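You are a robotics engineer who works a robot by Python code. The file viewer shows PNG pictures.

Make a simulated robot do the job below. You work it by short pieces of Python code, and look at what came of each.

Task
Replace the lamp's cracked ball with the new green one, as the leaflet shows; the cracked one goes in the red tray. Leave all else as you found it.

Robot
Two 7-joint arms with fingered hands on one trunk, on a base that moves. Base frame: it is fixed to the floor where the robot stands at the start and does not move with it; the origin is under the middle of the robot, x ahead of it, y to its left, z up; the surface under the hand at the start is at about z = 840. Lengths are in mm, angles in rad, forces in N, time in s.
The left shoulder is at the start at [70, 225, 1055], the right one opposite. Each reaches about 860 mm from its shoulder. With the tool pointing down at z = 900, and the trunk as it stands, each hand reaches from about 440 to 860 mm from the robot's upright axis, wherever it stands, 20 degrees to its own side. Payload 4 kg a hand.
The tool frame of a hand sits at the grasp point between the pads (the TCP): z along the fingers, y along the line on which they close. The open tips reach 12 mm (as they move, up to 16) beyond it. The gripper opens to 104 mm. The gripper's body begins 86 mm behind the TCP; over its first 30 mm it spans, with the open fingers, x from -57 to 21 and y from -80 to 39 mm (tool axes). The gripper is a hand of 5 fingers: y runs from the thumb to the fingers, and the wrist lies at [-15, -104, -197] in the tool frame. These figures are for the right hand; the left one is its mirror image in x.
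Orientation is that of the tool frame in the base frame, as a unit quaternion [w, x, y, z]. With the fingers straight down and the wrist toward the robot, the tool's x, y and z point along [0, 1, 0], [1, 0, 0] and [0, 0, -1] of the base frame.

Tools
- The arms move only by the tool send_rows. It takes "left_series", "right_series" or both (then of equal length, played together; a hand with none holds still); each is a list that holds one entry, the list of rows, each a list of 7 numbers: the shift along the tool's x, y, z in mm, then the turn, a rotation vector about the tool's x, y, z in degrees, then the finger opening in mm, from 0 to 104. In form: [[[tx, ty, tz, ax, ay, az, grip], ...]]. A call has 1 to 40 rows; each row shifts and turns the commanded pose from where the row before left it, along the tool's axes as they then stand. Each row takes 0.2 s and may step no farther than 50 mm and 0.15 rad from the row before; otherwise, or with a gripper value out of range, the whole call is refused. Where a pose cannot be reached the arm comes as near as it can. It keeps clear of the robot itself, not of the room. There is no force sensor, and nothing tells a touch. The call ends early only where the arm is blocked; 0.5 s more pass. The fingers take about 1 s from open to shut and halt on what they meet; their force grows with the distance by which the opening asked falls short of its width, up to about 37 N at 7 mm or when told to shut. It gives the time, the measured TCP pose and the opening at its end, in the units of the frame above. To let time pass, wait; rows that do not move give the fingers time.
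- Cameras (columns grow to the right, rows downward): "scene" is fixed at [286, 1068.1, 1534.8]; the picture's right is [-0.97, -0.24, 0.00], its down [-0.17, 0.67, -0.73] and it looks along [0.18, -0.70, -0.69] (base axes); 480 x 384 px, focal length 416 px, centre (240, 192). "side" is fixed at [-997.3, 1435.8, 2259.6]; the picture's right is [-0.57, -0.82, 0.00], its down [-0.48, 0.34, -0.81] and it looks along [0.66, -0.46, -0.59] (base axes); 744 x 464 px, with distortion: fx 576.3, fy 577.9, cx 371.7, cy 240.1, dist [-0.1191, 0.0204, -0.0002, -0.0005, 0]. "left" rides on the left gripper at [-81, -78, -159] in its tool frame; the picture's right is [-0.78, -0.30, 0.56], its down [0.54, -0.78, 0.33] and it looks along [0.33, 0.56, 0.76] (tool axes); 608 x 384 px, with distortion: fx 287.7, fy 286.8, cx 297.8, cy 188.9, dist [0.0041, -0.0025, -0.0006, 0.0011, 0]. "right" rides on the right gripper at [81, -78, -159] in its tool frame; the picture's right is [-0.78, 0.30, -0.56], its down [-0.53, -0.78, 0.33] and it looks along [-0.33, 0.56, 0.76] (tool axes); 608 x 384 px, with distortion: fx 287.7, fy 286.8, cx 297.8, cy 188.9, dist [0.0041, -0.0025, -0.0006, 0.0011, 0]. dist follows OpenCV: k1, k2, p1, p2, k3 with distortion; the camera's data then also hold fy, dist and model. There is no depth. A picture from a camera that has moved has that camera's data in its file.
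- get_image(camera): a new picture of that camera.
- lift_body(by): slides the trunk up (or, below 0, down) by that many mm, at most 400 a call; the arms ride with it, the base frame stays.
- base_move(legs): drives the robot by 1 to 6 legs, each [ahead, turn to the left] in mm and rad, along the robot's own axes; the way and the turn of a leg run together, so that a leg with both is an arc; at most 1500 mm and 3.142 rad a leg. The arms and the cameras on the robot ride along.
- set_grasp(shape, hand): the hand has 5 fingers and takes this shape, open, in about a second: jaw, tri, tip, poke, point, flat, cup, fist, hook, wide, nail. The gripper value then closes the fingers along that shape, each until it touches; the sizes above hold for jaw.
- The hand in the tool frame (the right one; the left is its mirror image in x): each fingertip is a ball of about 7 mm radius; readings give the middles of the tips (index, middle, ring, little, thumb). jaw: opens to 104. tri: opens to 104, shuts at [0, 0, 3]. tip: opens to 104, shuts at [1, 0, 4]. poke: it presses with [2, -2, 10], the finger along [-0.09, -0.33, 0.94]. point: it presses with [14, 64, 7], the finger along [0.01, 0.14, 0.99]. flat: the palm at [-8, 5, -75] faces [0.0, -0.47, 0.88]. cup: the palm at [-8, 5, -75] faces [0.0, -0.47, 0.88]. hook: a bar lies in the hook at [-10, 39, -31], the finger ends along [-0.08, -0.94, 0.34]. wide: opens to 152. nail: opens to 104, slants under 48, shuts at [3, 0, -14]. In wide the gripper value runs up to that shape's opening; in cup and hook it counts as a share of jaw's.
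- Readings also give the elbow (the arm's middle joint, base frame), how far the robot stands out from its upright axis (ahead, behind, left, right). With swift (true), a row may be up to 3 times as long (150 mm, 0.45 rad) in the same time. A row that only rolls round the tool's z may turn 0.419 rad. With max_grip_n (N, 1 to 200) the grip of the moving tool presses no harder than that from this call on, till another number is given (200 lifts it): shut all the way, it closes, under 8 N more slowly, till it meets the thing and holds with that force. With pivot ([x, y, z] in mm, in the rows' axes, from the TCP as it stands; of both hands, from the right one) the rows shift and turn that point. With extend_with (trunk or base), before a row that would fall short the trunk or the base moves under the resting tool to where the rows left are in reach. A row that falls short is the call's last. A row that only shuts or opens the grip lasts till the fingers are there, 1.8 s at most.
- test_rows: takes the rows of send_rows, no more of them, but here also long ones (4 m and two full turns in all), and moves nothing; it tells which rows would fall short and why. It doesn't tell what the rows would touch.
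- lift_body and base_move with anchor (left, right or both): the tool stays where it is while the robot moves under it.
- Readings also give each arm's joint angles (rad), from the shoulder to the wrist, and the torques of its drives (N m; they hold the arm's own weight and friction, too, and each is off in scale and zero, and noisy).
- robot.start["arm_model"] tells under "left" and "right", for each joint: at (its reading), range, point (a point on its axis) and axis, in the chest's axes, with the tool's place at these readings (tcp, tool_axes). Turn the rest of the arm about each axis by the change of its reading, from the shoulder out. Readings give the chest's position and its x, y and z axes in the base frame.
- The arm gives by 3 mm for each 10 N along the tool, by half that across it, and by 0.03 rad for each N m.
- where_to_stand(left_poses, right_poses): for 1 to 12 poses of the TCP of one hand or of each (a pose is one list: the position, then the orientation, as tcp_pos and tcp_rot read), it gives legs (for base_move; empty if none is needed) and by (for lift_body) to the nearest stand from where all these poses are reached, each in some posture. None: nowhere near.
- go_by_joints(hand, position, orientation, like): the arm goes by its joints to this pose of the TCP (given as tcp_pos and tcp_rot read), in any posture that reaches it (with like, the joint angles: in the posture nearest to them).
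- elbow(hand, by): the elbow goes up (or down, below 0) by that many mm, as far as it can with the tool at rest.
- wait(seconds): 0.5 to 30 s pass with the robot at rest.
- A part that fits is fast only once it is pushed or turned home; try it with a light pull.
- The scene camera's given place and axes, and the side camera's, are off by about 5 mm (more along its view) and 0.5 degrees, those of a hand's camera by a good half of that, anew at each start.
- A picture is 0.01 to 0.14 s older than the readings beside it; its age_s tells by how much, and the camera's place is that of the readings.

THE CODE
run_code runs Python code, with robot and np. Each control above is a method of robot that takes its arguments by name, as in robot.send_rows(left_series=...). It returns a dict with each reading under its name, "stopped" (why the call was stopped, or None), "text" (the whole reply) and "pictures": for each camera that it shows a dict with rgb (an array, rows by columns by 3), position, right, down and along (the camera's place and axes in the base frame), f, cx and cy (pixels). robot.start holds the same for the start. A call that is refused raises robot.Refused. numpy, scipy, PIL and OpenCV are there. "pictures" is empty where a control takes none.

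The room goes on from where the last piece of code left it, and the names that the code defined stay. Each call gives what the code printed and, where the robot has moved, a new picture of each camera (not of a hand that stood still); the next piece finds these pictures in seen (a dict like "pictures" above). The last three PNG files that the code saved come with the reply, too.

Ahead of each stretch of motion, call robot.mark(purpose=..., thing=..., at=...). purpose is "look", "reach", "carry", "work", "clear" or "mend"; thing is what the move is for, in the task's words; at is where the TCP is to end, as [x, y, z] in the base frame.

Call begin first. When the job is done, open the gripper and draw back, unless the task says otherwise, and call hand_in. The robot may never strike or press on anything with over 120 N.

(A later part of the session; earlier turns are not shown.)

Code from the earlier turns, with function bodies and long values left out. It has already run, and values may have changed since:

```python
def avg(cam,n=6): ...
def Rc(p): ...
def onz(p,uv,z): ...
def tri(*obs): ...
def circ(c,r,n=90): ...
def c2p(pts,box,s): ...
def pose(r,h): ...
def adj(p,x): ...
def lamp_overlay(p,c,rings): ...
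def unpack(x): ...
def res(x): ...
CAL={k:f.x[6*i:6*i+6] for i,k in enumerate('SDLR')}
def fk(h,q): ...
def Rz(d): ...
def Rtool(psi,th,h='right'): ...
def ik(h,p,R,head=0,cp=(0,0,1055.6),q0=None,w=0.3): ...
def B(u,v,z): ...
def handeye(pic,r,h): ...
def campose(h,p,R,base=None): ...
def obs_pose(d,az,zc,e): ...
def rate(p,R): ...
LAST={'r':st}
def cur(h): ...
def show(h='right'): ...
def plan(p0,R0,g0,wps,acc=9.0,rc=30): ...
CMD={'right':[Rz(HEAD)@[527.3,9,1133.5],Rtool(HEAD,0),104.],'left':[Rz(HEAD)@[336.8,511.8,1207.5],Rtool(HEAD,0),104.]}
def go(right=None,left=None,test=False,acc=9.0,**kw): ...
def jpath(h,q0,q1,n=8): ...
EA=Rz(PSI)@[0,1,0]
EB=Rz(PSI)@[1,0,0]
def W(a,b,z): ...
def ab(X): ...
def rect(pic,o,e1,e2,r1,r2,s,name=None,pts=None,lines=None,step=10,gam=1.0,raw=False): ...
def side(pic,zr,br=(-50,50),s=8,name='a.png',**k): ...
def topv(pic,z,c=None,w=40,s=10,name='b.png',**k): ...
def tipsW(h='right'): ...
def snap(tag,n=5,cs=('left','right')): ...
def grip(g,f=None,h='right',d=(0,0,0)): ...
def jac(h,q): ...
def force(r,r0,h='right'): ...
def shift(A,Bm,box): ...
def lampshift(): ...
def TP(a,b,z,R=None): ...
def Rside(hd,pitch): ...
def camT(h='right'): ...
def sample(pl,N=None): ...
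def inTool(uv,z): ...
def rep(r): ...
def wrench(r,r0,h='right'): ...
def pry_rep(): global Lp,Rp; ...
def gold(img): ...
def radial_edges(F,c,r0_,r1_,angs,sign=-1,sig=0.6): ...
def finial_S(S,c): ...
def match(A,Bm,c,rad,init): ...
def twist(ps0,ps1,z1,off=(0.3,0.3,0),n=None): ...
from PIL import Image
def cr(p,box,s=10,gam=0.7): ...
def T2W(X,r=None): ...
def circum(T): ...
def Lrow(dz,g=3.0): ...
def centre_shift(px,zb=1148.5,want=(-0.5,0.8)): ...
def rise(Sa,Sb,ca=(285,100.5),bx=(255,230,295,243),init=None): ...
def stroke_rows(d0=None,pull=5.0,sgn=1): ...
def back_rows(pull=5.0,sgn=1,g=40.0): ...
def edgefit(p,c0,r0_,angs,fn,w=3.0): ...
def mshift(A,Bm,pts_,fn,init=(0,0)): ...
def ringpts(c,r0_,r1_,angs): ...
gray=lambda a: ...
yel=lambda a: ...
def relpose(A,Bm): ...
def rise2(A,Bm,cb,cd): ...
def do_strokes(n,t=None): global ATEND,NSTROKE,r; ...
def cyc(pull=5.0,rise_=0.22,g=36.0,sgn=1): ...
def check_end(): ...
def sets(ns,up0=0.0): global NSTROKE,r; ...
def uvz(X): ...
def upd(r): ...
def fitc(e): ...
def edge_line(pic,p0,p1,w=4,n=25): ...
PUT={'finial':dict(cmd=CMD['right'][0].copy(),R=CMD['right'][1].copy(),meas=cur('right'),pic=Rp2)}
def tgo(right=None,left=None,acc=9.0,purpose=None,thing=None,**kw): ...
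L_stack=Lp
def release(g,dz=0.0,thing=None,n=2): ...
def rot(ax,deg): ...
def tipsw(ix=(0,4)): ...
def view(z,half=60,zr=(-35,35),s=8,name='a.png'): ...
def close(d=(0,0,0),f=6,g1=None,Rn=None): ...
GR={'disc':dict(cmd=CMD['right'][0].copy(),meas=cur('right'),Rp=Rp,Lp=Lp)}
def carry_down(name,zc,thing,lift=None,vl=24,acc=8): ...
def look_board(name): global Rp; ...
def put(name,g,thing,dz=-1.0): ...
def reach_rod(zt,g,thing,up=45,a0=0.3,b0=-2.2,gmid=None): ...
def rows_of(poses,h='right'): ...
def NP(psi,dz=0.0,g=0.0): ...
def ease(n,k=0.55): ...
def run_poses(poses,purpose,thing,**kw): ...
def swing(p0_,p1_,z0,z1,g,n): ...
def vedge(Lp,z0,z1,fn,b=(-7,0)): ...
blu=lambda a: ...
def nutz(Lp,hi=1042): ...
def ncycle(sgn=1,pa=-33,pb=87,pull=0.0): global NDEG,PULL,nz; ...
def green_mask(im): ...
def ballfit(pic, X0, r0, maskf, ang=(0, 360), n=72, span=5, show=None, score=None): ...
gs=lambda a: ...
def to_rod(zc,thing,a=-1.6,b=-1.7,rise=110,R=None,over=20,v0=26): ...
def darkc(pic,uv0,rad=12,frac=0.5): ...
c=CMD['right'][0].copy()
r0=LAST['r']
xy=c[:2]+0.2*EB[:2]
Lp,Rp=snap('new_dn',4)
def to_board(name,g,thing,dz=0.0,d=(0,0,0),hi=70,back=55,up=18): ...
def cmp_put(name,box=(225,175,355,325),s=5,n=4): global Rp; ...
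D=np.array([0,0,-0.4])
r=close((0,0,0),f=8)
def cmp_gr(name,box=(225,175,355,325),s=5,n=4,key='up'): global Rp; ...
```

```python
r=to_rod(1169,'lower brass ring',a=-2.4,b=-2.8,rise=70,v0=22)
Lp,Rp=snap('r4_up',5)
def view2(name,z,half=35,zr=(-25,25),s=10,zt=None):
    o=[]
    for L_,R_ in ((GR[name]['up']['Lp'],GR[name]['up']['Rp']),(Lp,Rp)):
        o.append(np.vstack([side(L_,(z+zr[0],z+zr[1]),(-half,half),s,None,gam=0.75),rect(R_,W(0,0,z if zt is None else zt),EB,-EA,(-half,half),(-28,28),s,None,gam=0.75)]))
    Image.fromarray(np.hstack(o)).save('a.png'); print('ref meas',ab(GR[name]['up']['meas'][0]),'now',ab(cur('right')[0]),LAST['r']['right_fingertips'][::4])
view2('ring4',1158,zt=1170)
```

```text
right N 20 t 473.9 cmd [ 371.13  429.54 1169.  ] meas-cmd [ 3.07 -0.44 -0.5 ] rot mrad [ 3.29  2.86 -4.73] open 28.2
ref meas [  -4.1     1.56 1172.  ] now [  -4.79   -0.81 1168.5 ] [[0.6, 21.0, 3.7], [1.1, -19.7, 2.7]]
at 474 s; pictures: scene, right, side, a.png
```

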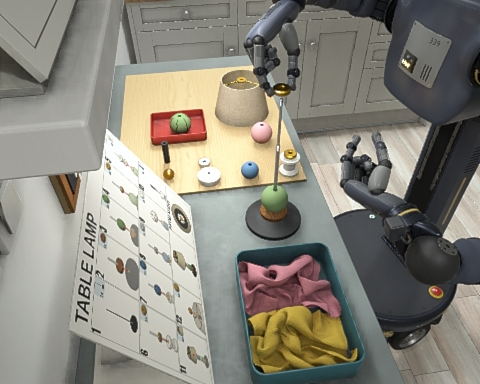

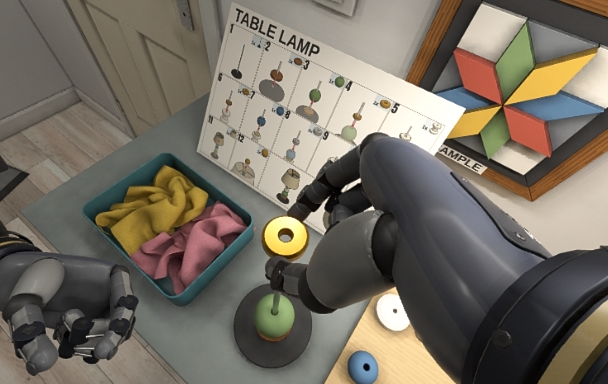

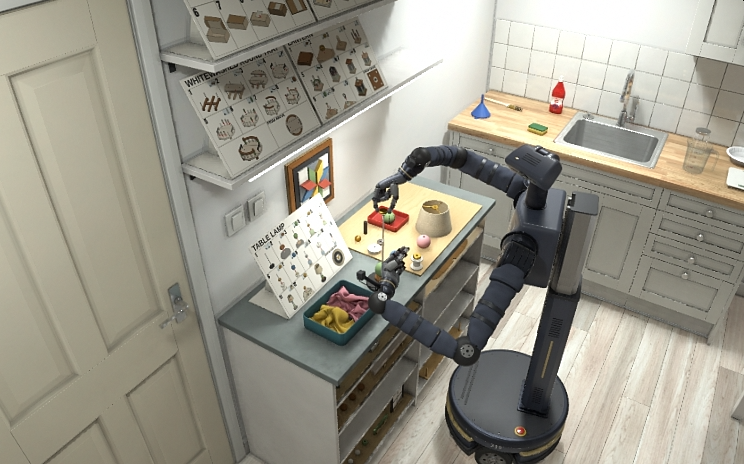

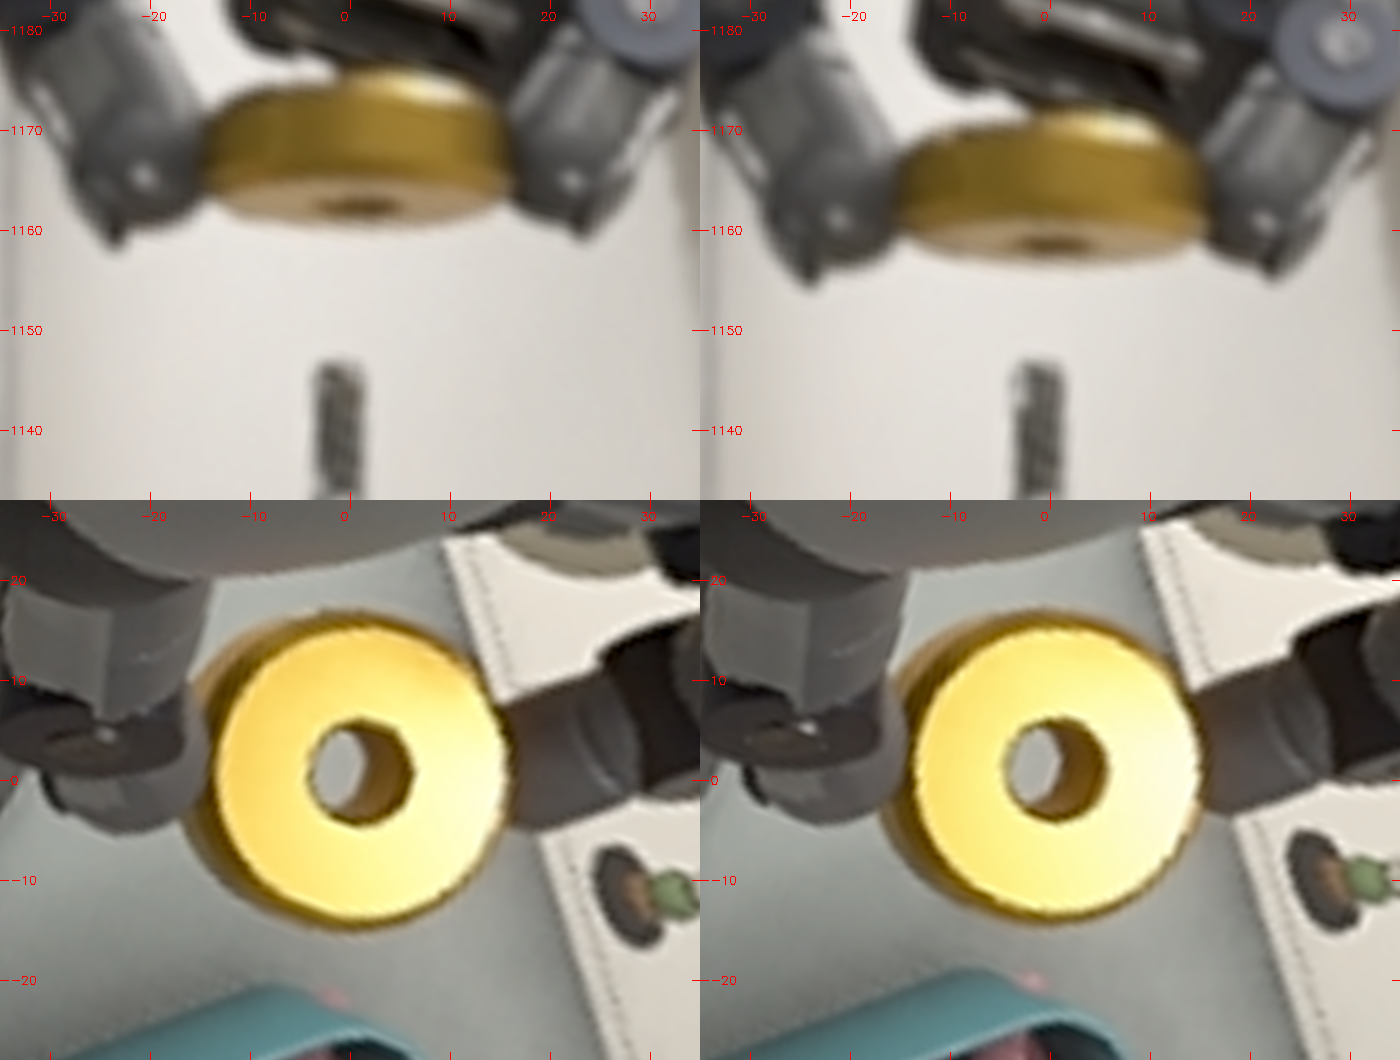

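```python
def thread(da,db,gap,zend,off,thing,stop=None):
    # off: part's bottom below the TCP
    c=CMD['right'][0].copy(); p1=c+da*EA+db*EB; xy=p1[:2]; r0=LAST['r']
    w=[dict(p=p1+[0,0,-max(gap-5,2)],v=7,rc=0),dict(p=p1+[0,0,-gap-10],v=6,rc=0)]
    if stop is None:
        if zend<1030+off-12:
            w+=[dict(p=[*xy,1055+off],v=22,rc=0),dict(p=[*xy,1030+off],v=11,rc=0)]
        w+=[dict(p=[*xy,zend+9],v=26,rc=0),dict(p=[*xy,zend],v=6)]
    r=tgo(right=w,acc=5,purpose="carry",thing=thing); print('force',force(r,r0),r['right_fingertips'][::4]); return r
r=thread(1.1,-1.4,12,939.3,10,'lower brass ring')
Lp,Rp=snap('r4_dn',4); view(932,half=50,zr=(-30,30),s=9)
```

```text
right N 20 t 478.2 cmd [369.35 429.42 939.3 ] meas-cmd [ 2.65 -0.12  1.9 ] rot mrad [ 3.29  2.86 -4.73] open 28.8
force [ 0.03 -4.49  1.22] [[0.6, 21.0, 3.7], [0.3, -20.4, 3.2]]
tips abz [array([ -0.88,  18.71, 938.42]), array([ -1.2 , -22.69, 938.48])]
at 478 s; pictures: scene, right, side, a.png
```

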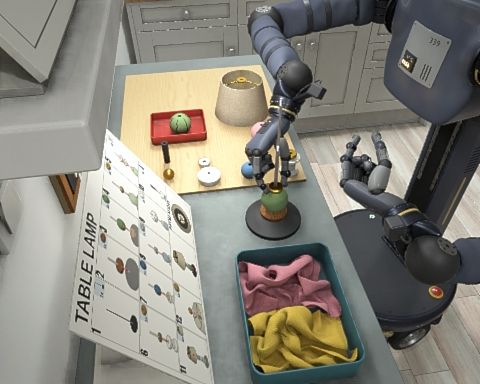

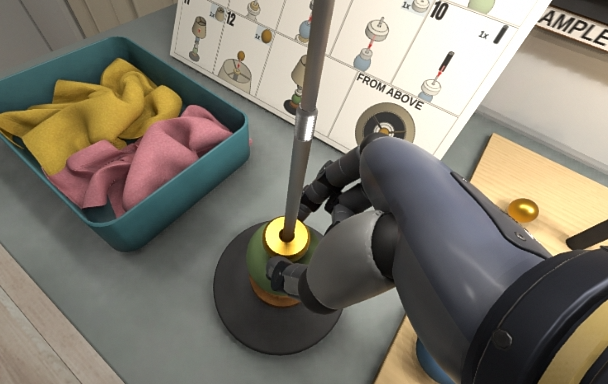

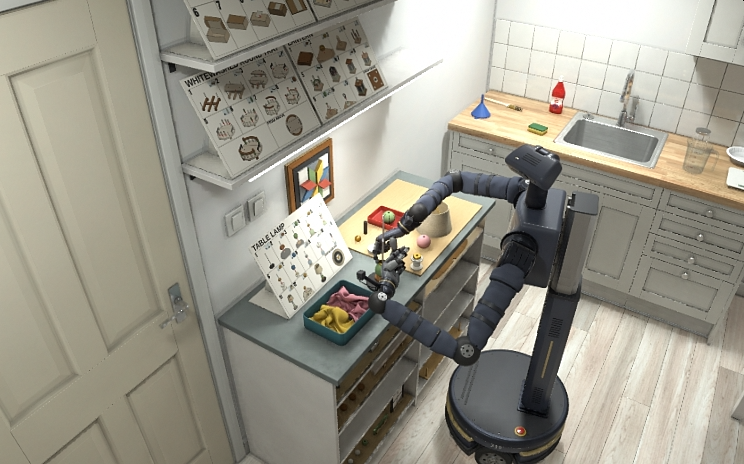

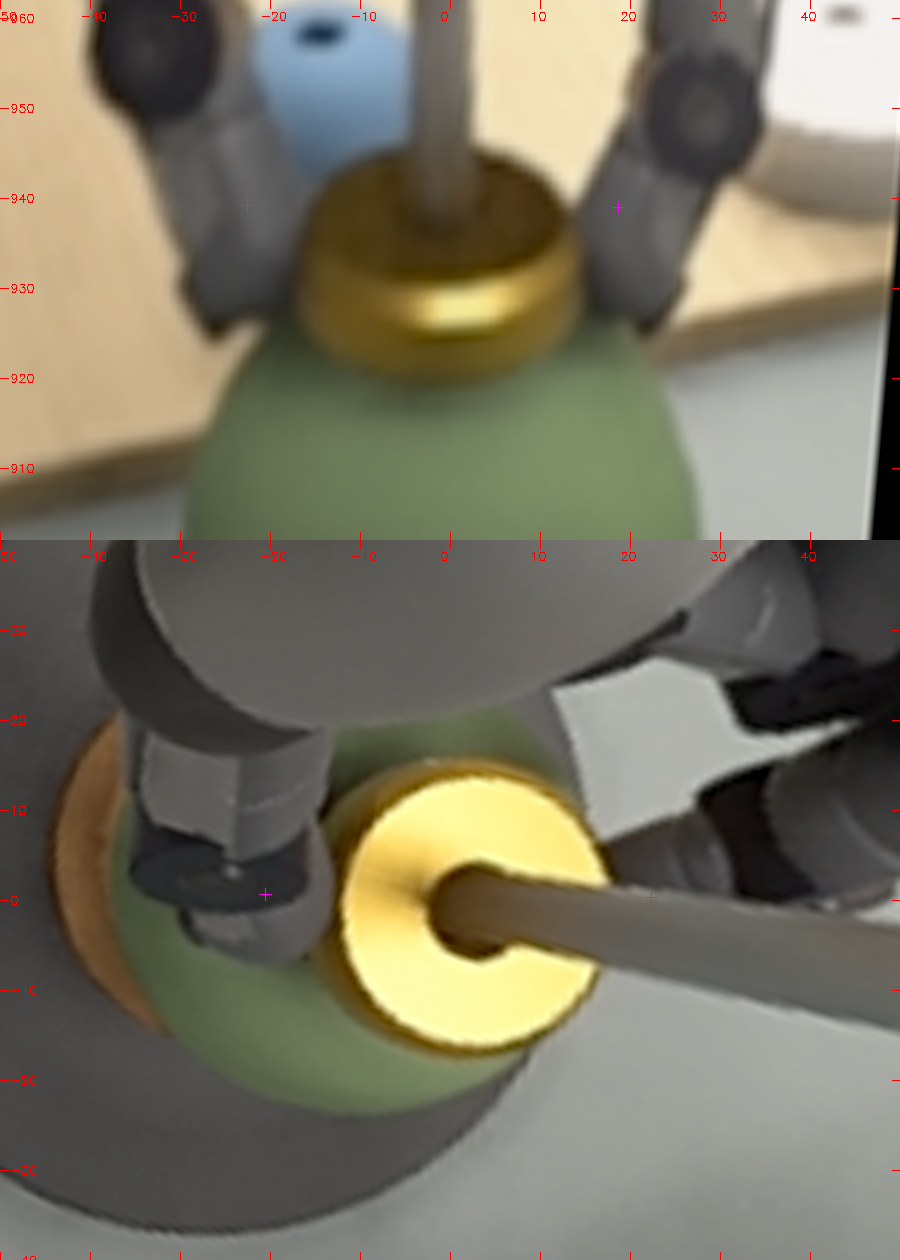

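```python
release(50,dz=-0.3,thing='lower brass ring')
r=to_board('spool',64,'white spool with upper brass ring',dz=0.8,d=1.0*EB,up=18,hi=66)
cmp_put('spool')
```

```text
right N 12 t 482.5 cmd [364.81 274.11 897.2 ] meas-cmd [-1.91  0.19 -1.6 ] rot mrad [ 3.29  2.86 -4.73] open 63.1
meas now - at release (a,b,z) [ 1.38 -0.64  0.7 ]
at 482 s; pictures: scene, right, side, a.png
```

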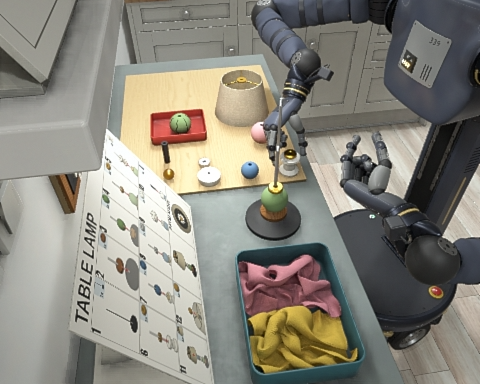

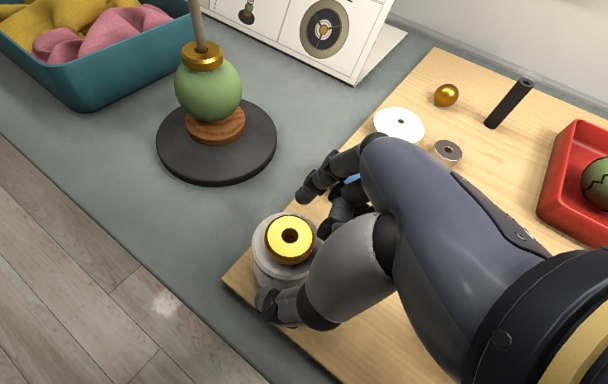

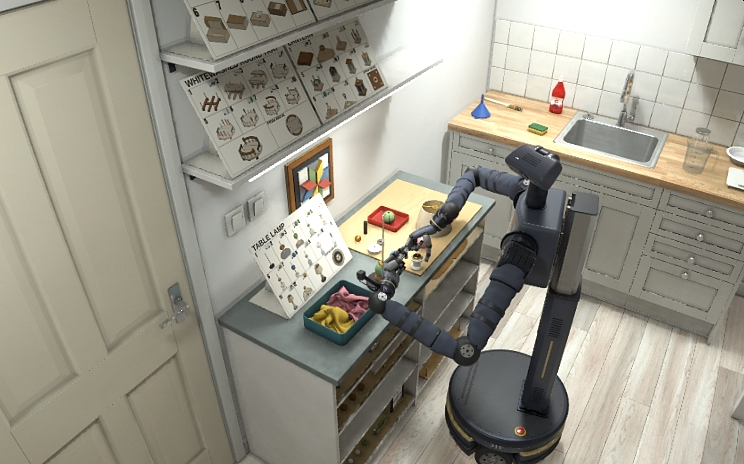

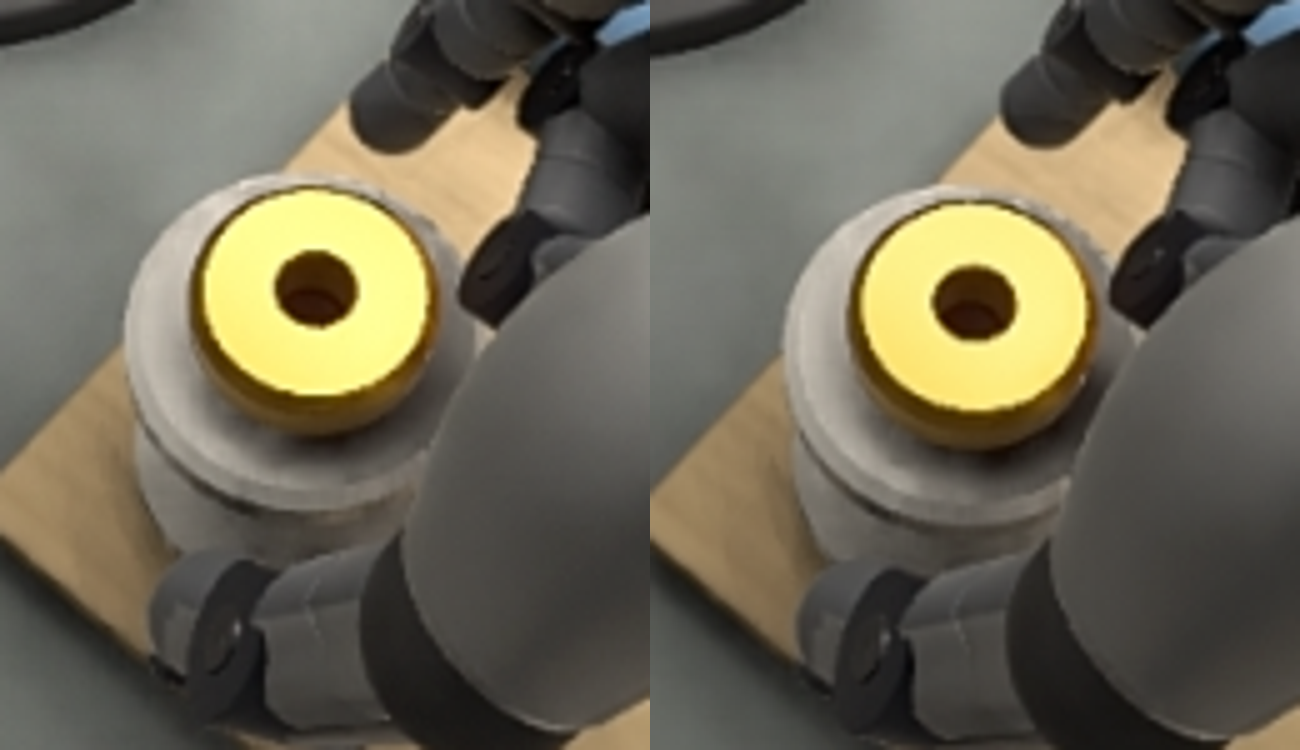

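```python
D=-1.4*EA-0.3*EB+[0,0,-0.2]; robot.mark(purpose="reach",thing="white spool with upper brass ring",at=[float(x) for x in CMD['right'][0]+D])
r=close(D,f=8,g1=58); cmp_gr('spool')
```

```text
closed t 483.9 open 44.1 [[-0.4, 26.8, 3.6], [-0.3, -31.1, 3.0]] tcp [-114.24 -112.69  897.4 ]
at 484 s; pictures: scene, right, side, a.png
```

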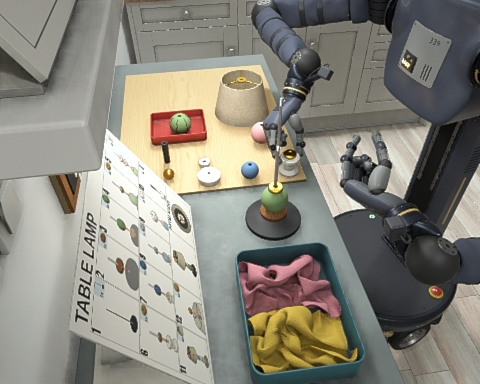

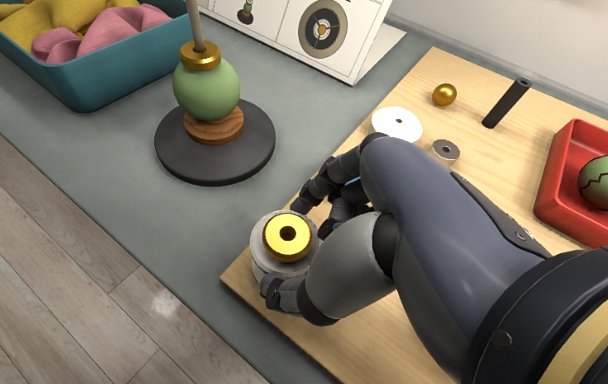

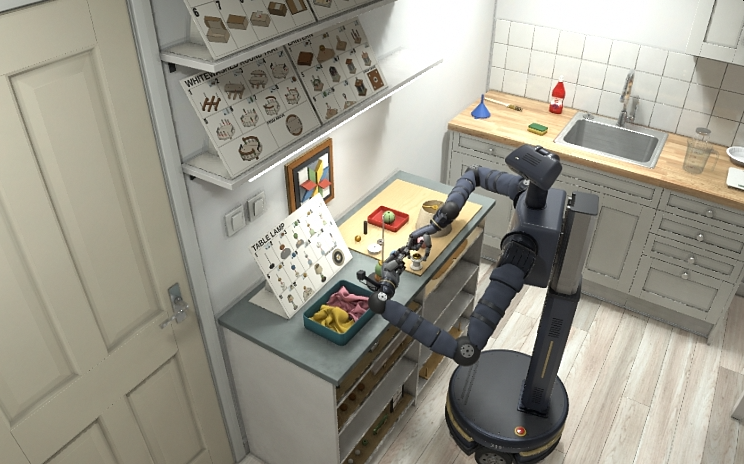

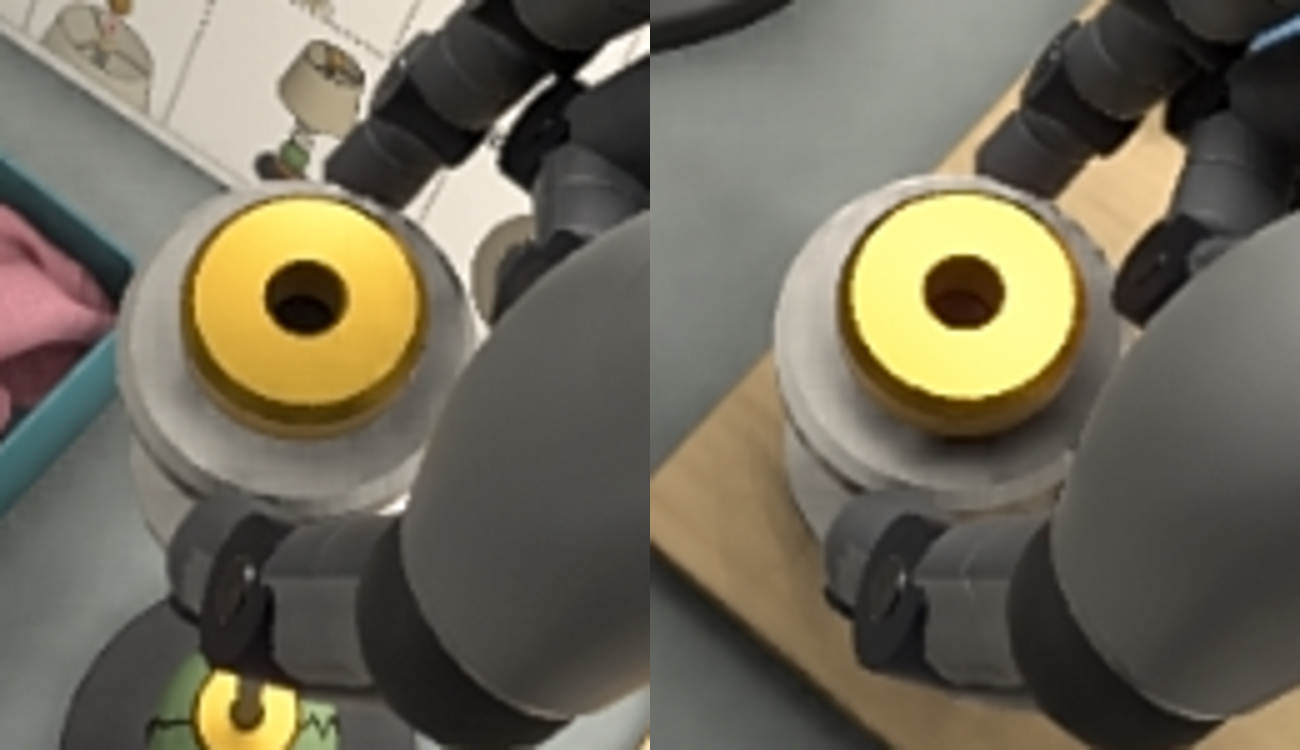

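```python
r=to_rod(1209,'white spool with upper brass ring',a=-2.0,b=-2.6,rise=215,v0=28,over=16)
Lp,Rp=snap('sp_up',5); view2('spool',1180,half=40,zr=(-45,45),s=8,zt=1216)
```

```text
right N 20 t 488.3 cmd [ 371.01  429.97 1209.  ] meas-cmd [ 1.89 -1.37 -2.1 ] rot mrad [ 3.29  2.86 -4.73] open 42.8
ref meas [  -3.     -0.55 1213.8 ] now [  -4.29   -2.11 1206.9 ] [[-0.4, 26.8, 3.6], [0.3, -30.5, 1.4]]
at 488 s; pictures: scene, right, side, a.png
```

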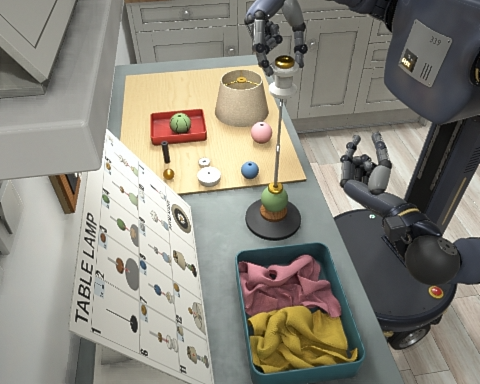

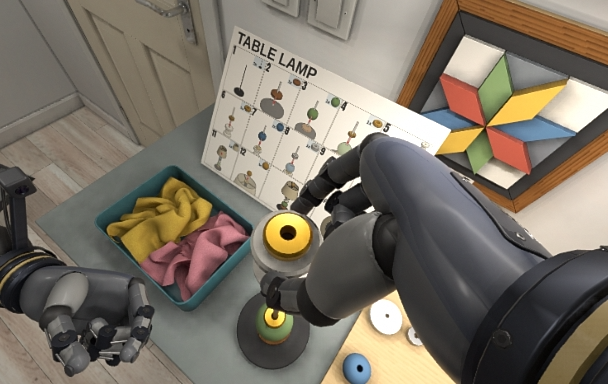

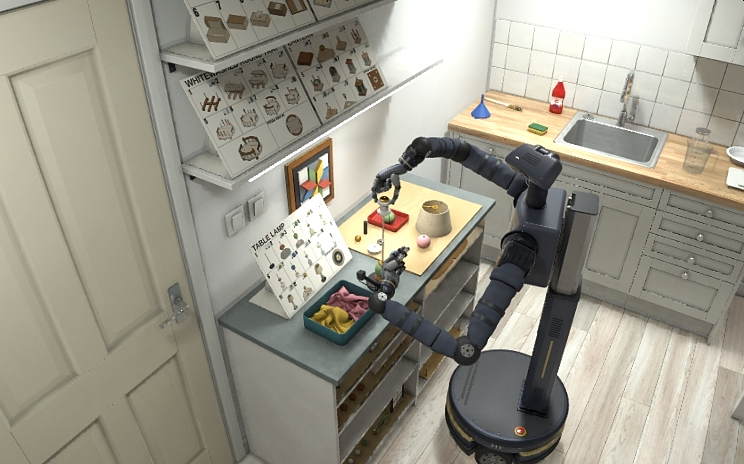

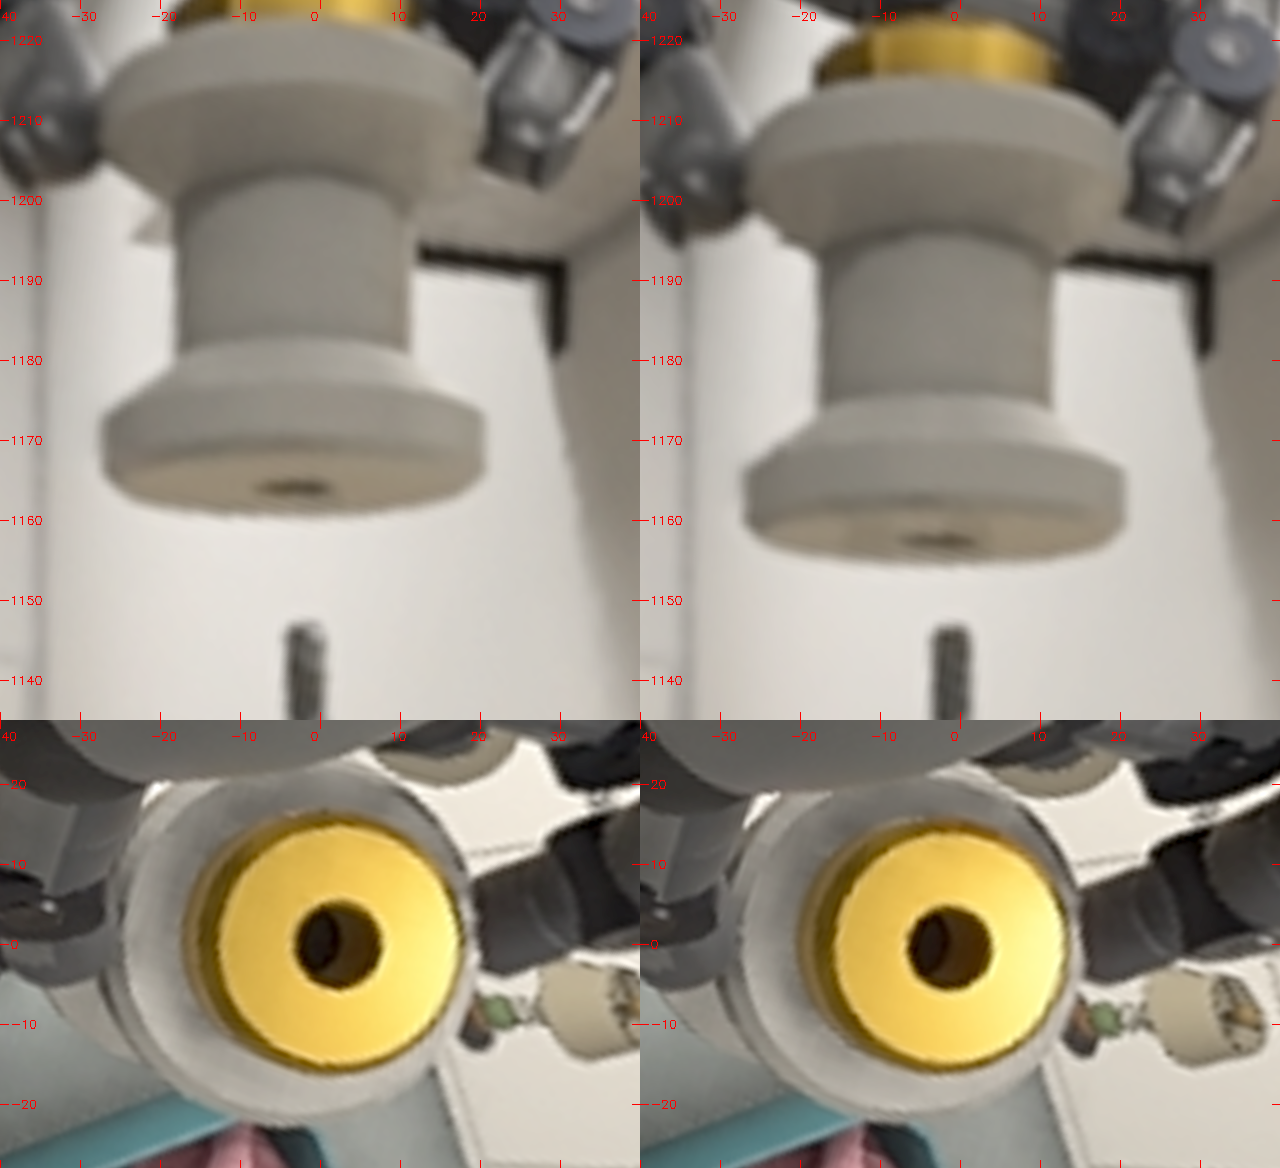

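```python
r=thread(-0.1,1.4,11,0,50.5,'white spool with upper brass ring',stop=True)
Lp,Rp=snap('sp_in',4); view2('spool',1165,half=40,zr=(-45,45),s=8,zt=1195)
```

```text
right N 5 t 489.6 cmd [ 372.11  430.84 1188.  ] meas-cmd [ 1.79 -1.04 -2.5 ] rot mrad [ 0.27  2.09 -6.24] open 42.8
force [0.69 0.23 0.18] [[-0.4, 26.8, 3.6], [0.3, -30.5, 1.4]]
ref meas [  -3.     -0.55 1213.8 ] now [  -4.07   -0.57 1185.5 ] [[-0.4, 26.8, 3.6], [0.3, -30.5, 1.4]]
at 490 s; pictures: scene, right, side, a.png
```

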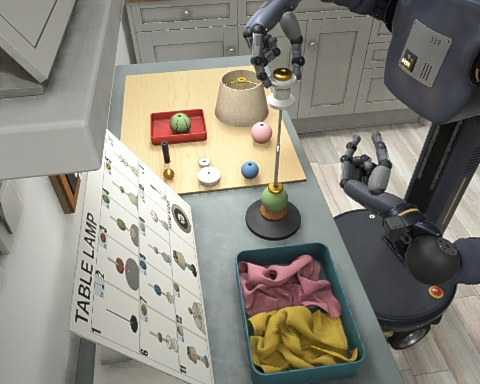

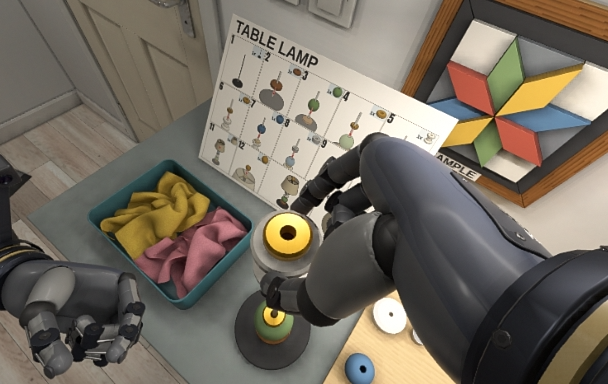

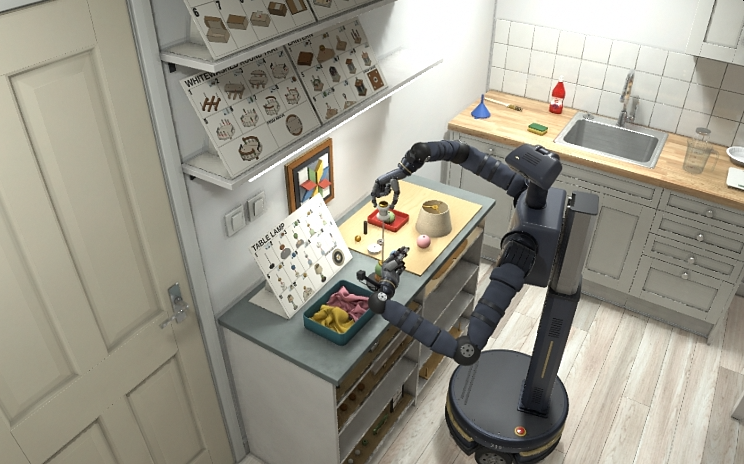

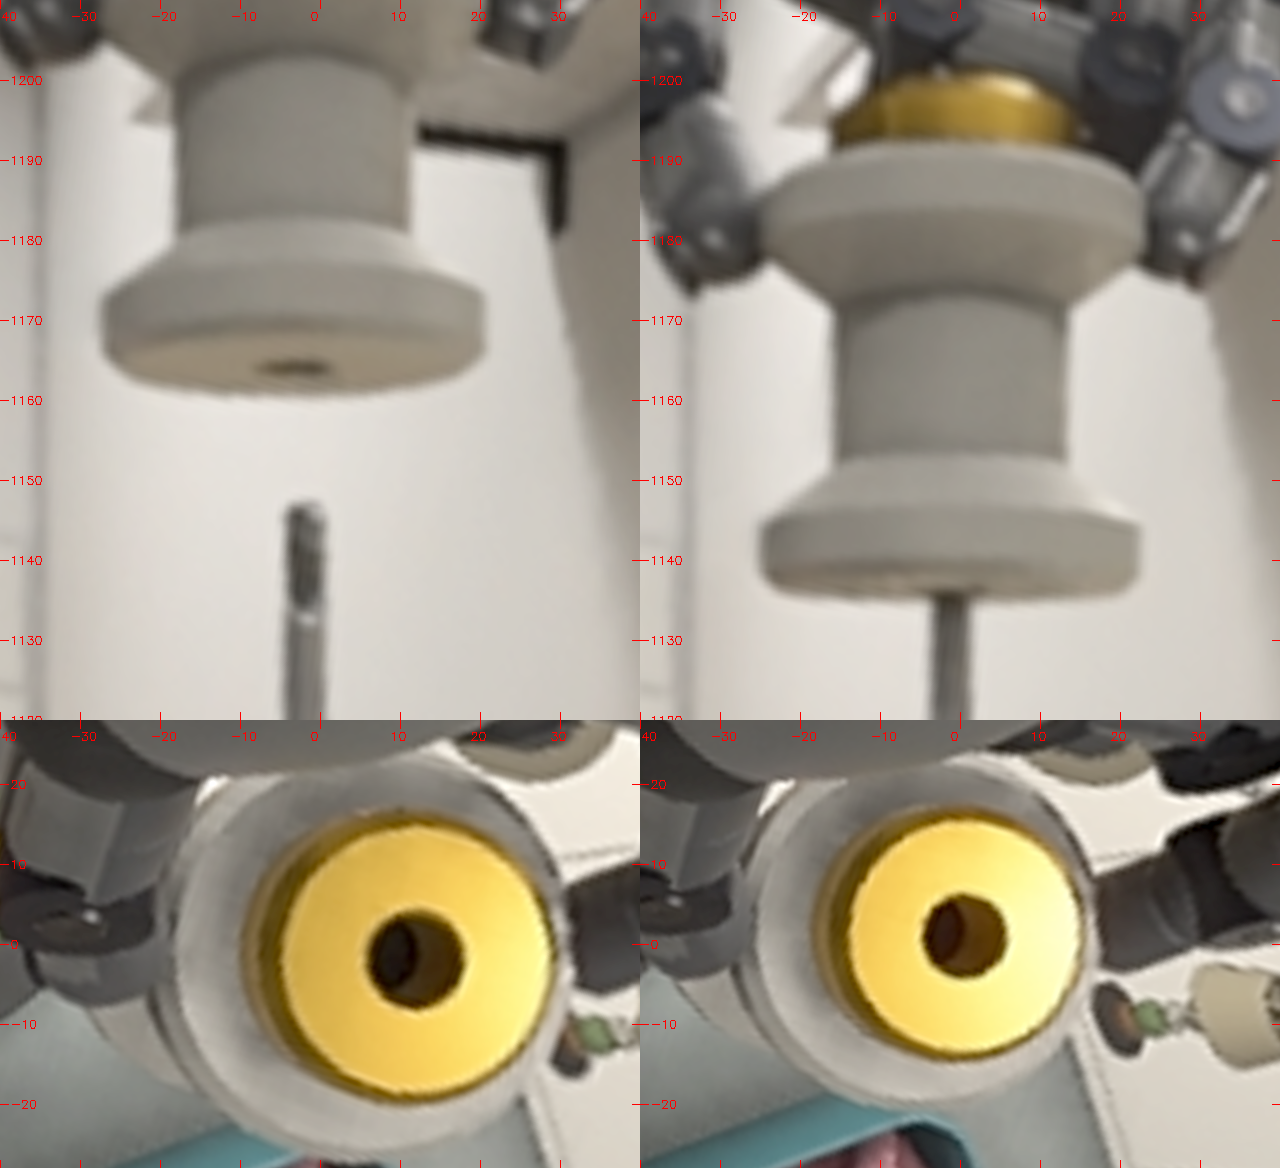

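```python
c=CMD['right'][0].copy(); r0=LAST['r']; xy=c[:2]+0.4*EA[:2]-0.2*EB[:2]
r=tgo(right=[dict(p=[*xy,1135],v=12,rc=0),dict(p=[*xy,1106],v=16,rc=0),dict(p=[*xy,1080],v=11,rc=0),dict(p=[*xy,1035],v=14,rc=0),dict(p=[*xy,999],v=20,rc=0),dict(p=[*xy,990.3],v=6)],acc=6,purpose="carry",thing="white spool with upper brass ring")
print('force',force(r,r0))
Lp,Rp=snap('sp_dn',4)
def stack(zr,name='a.png',s=6,half=45,ref=None):
    Image.fromarray(np.hstack([side(L_stack if ref is None else ref,zr,(-half,half),s,None,gam=0.75),side(Lp,zr,(-half,half),s,None,gam=0.75)])).save(name)
stack((865,1020))
```

```text
right N 18 t 493.7 cmd [371.7 431.  990.3] meas-cmd [2.5 0.3 1.3] rot mrad [ 0.27  2.09 -6.24] open 42.8
force [-2.47 -4.37  1.54]
at 494 s; pictures: scene, right, side, a.png
```

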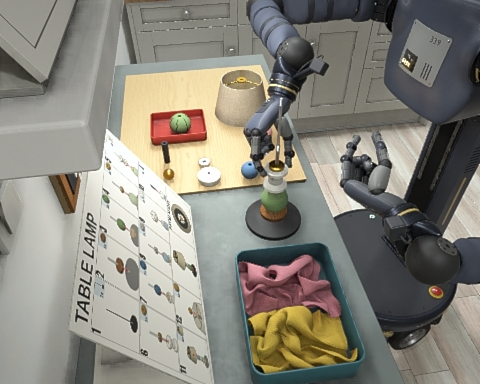

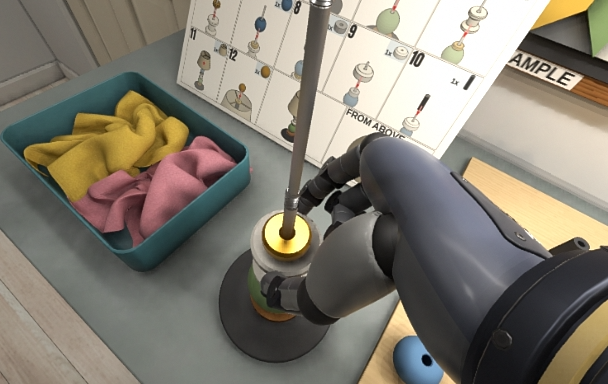

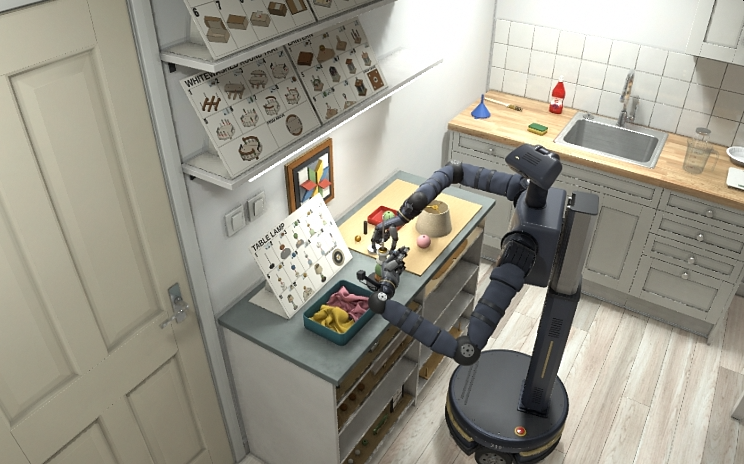

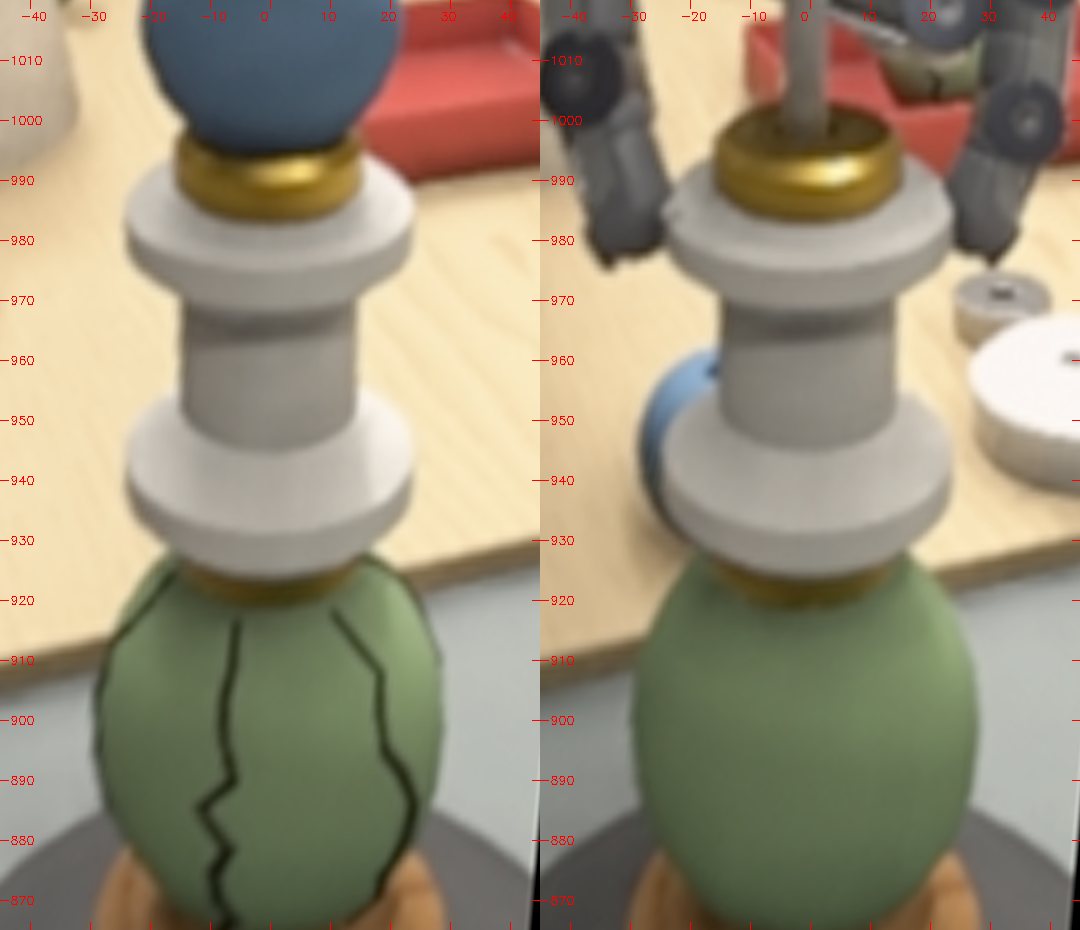

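```python
release(64,dz=0.3,thing='white spool with upper brass ring')
r=to_board('blue',60,'blue ball',dz=0.3,d=0.3*EB-0.8*EA,up=-2,hi=66,back=62)
cmp_put('blue')
```

```text
right N 12 t 498.3 cmd [454.26 310.49 872.8 ] meas-cmd [-0.06 -0.59 -1.8 ] rot mrad [ 3.29  2.86 -4.73] open 59.8
meas now - at release (a,b,z) [-1.9  -1.17 -1.4 ]
at 498 s; pictures: scene, right, side, a.png
```

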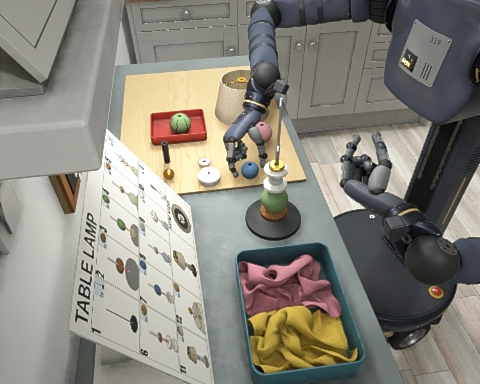

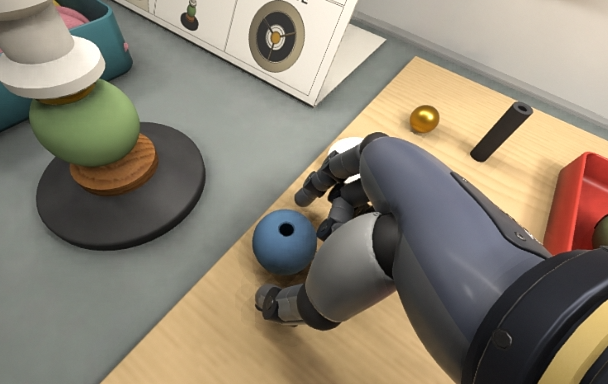

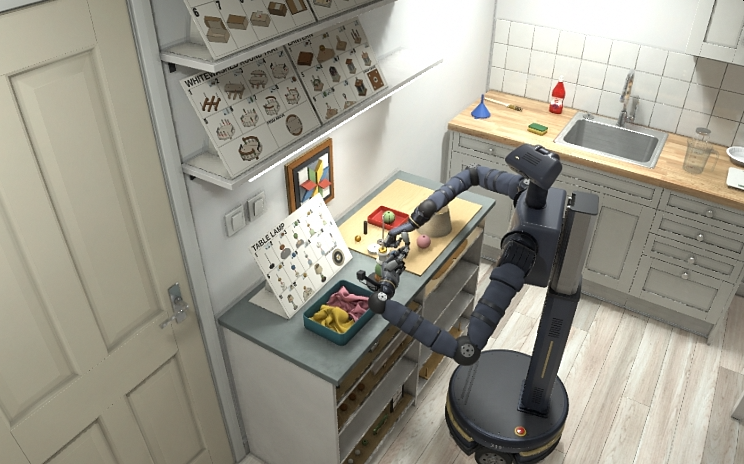

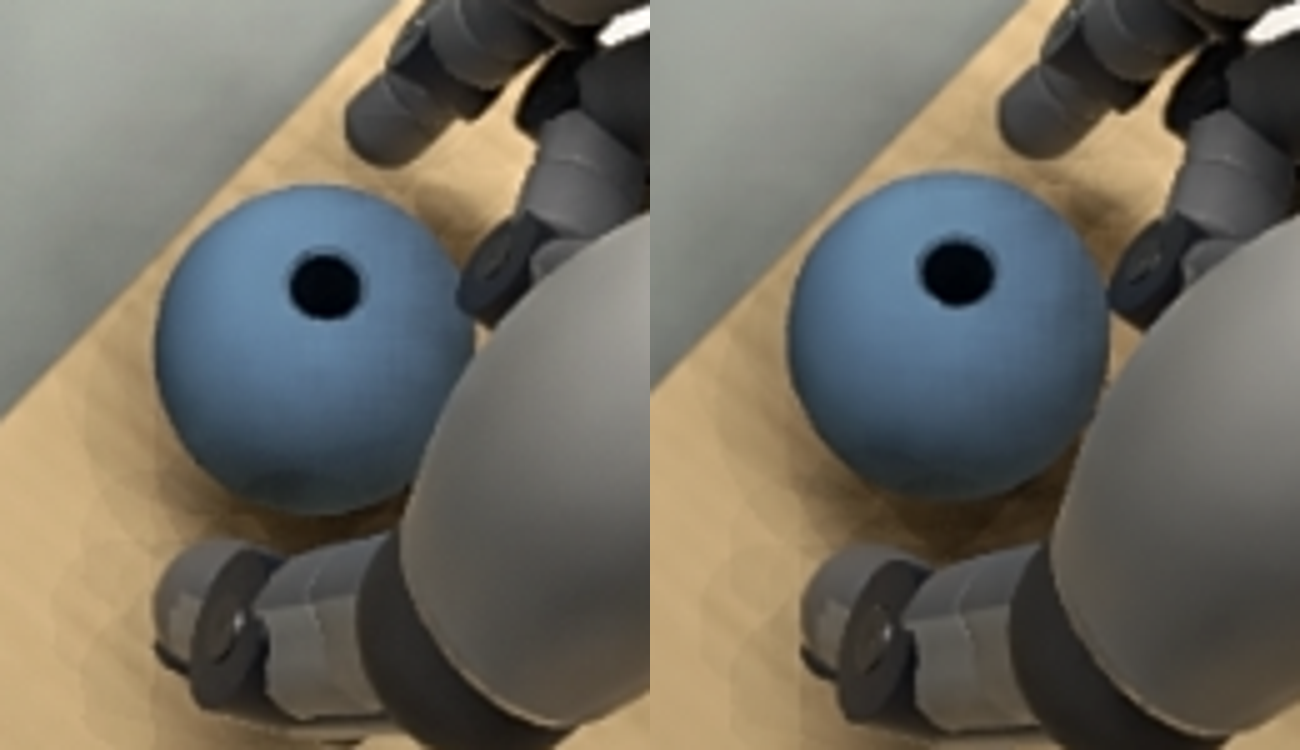

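```python
D=0.3*EA+[0,0,0.6]; robot.mark(purpose="reach",thing="blue ball",at=[float(x) for x in CMD['right'][0]+D])
r=close(D,f=8,g1=54); cmp_gr('blue')
```

```text
closed t 500.0 open 38.9 [[0.5, 24.4, 4.9], [-0.1, -29.2, 2.9]] tcp [-146.54  -19.72  871.9 ]
at 500 s; pictures: scene, right, side, a.png
```

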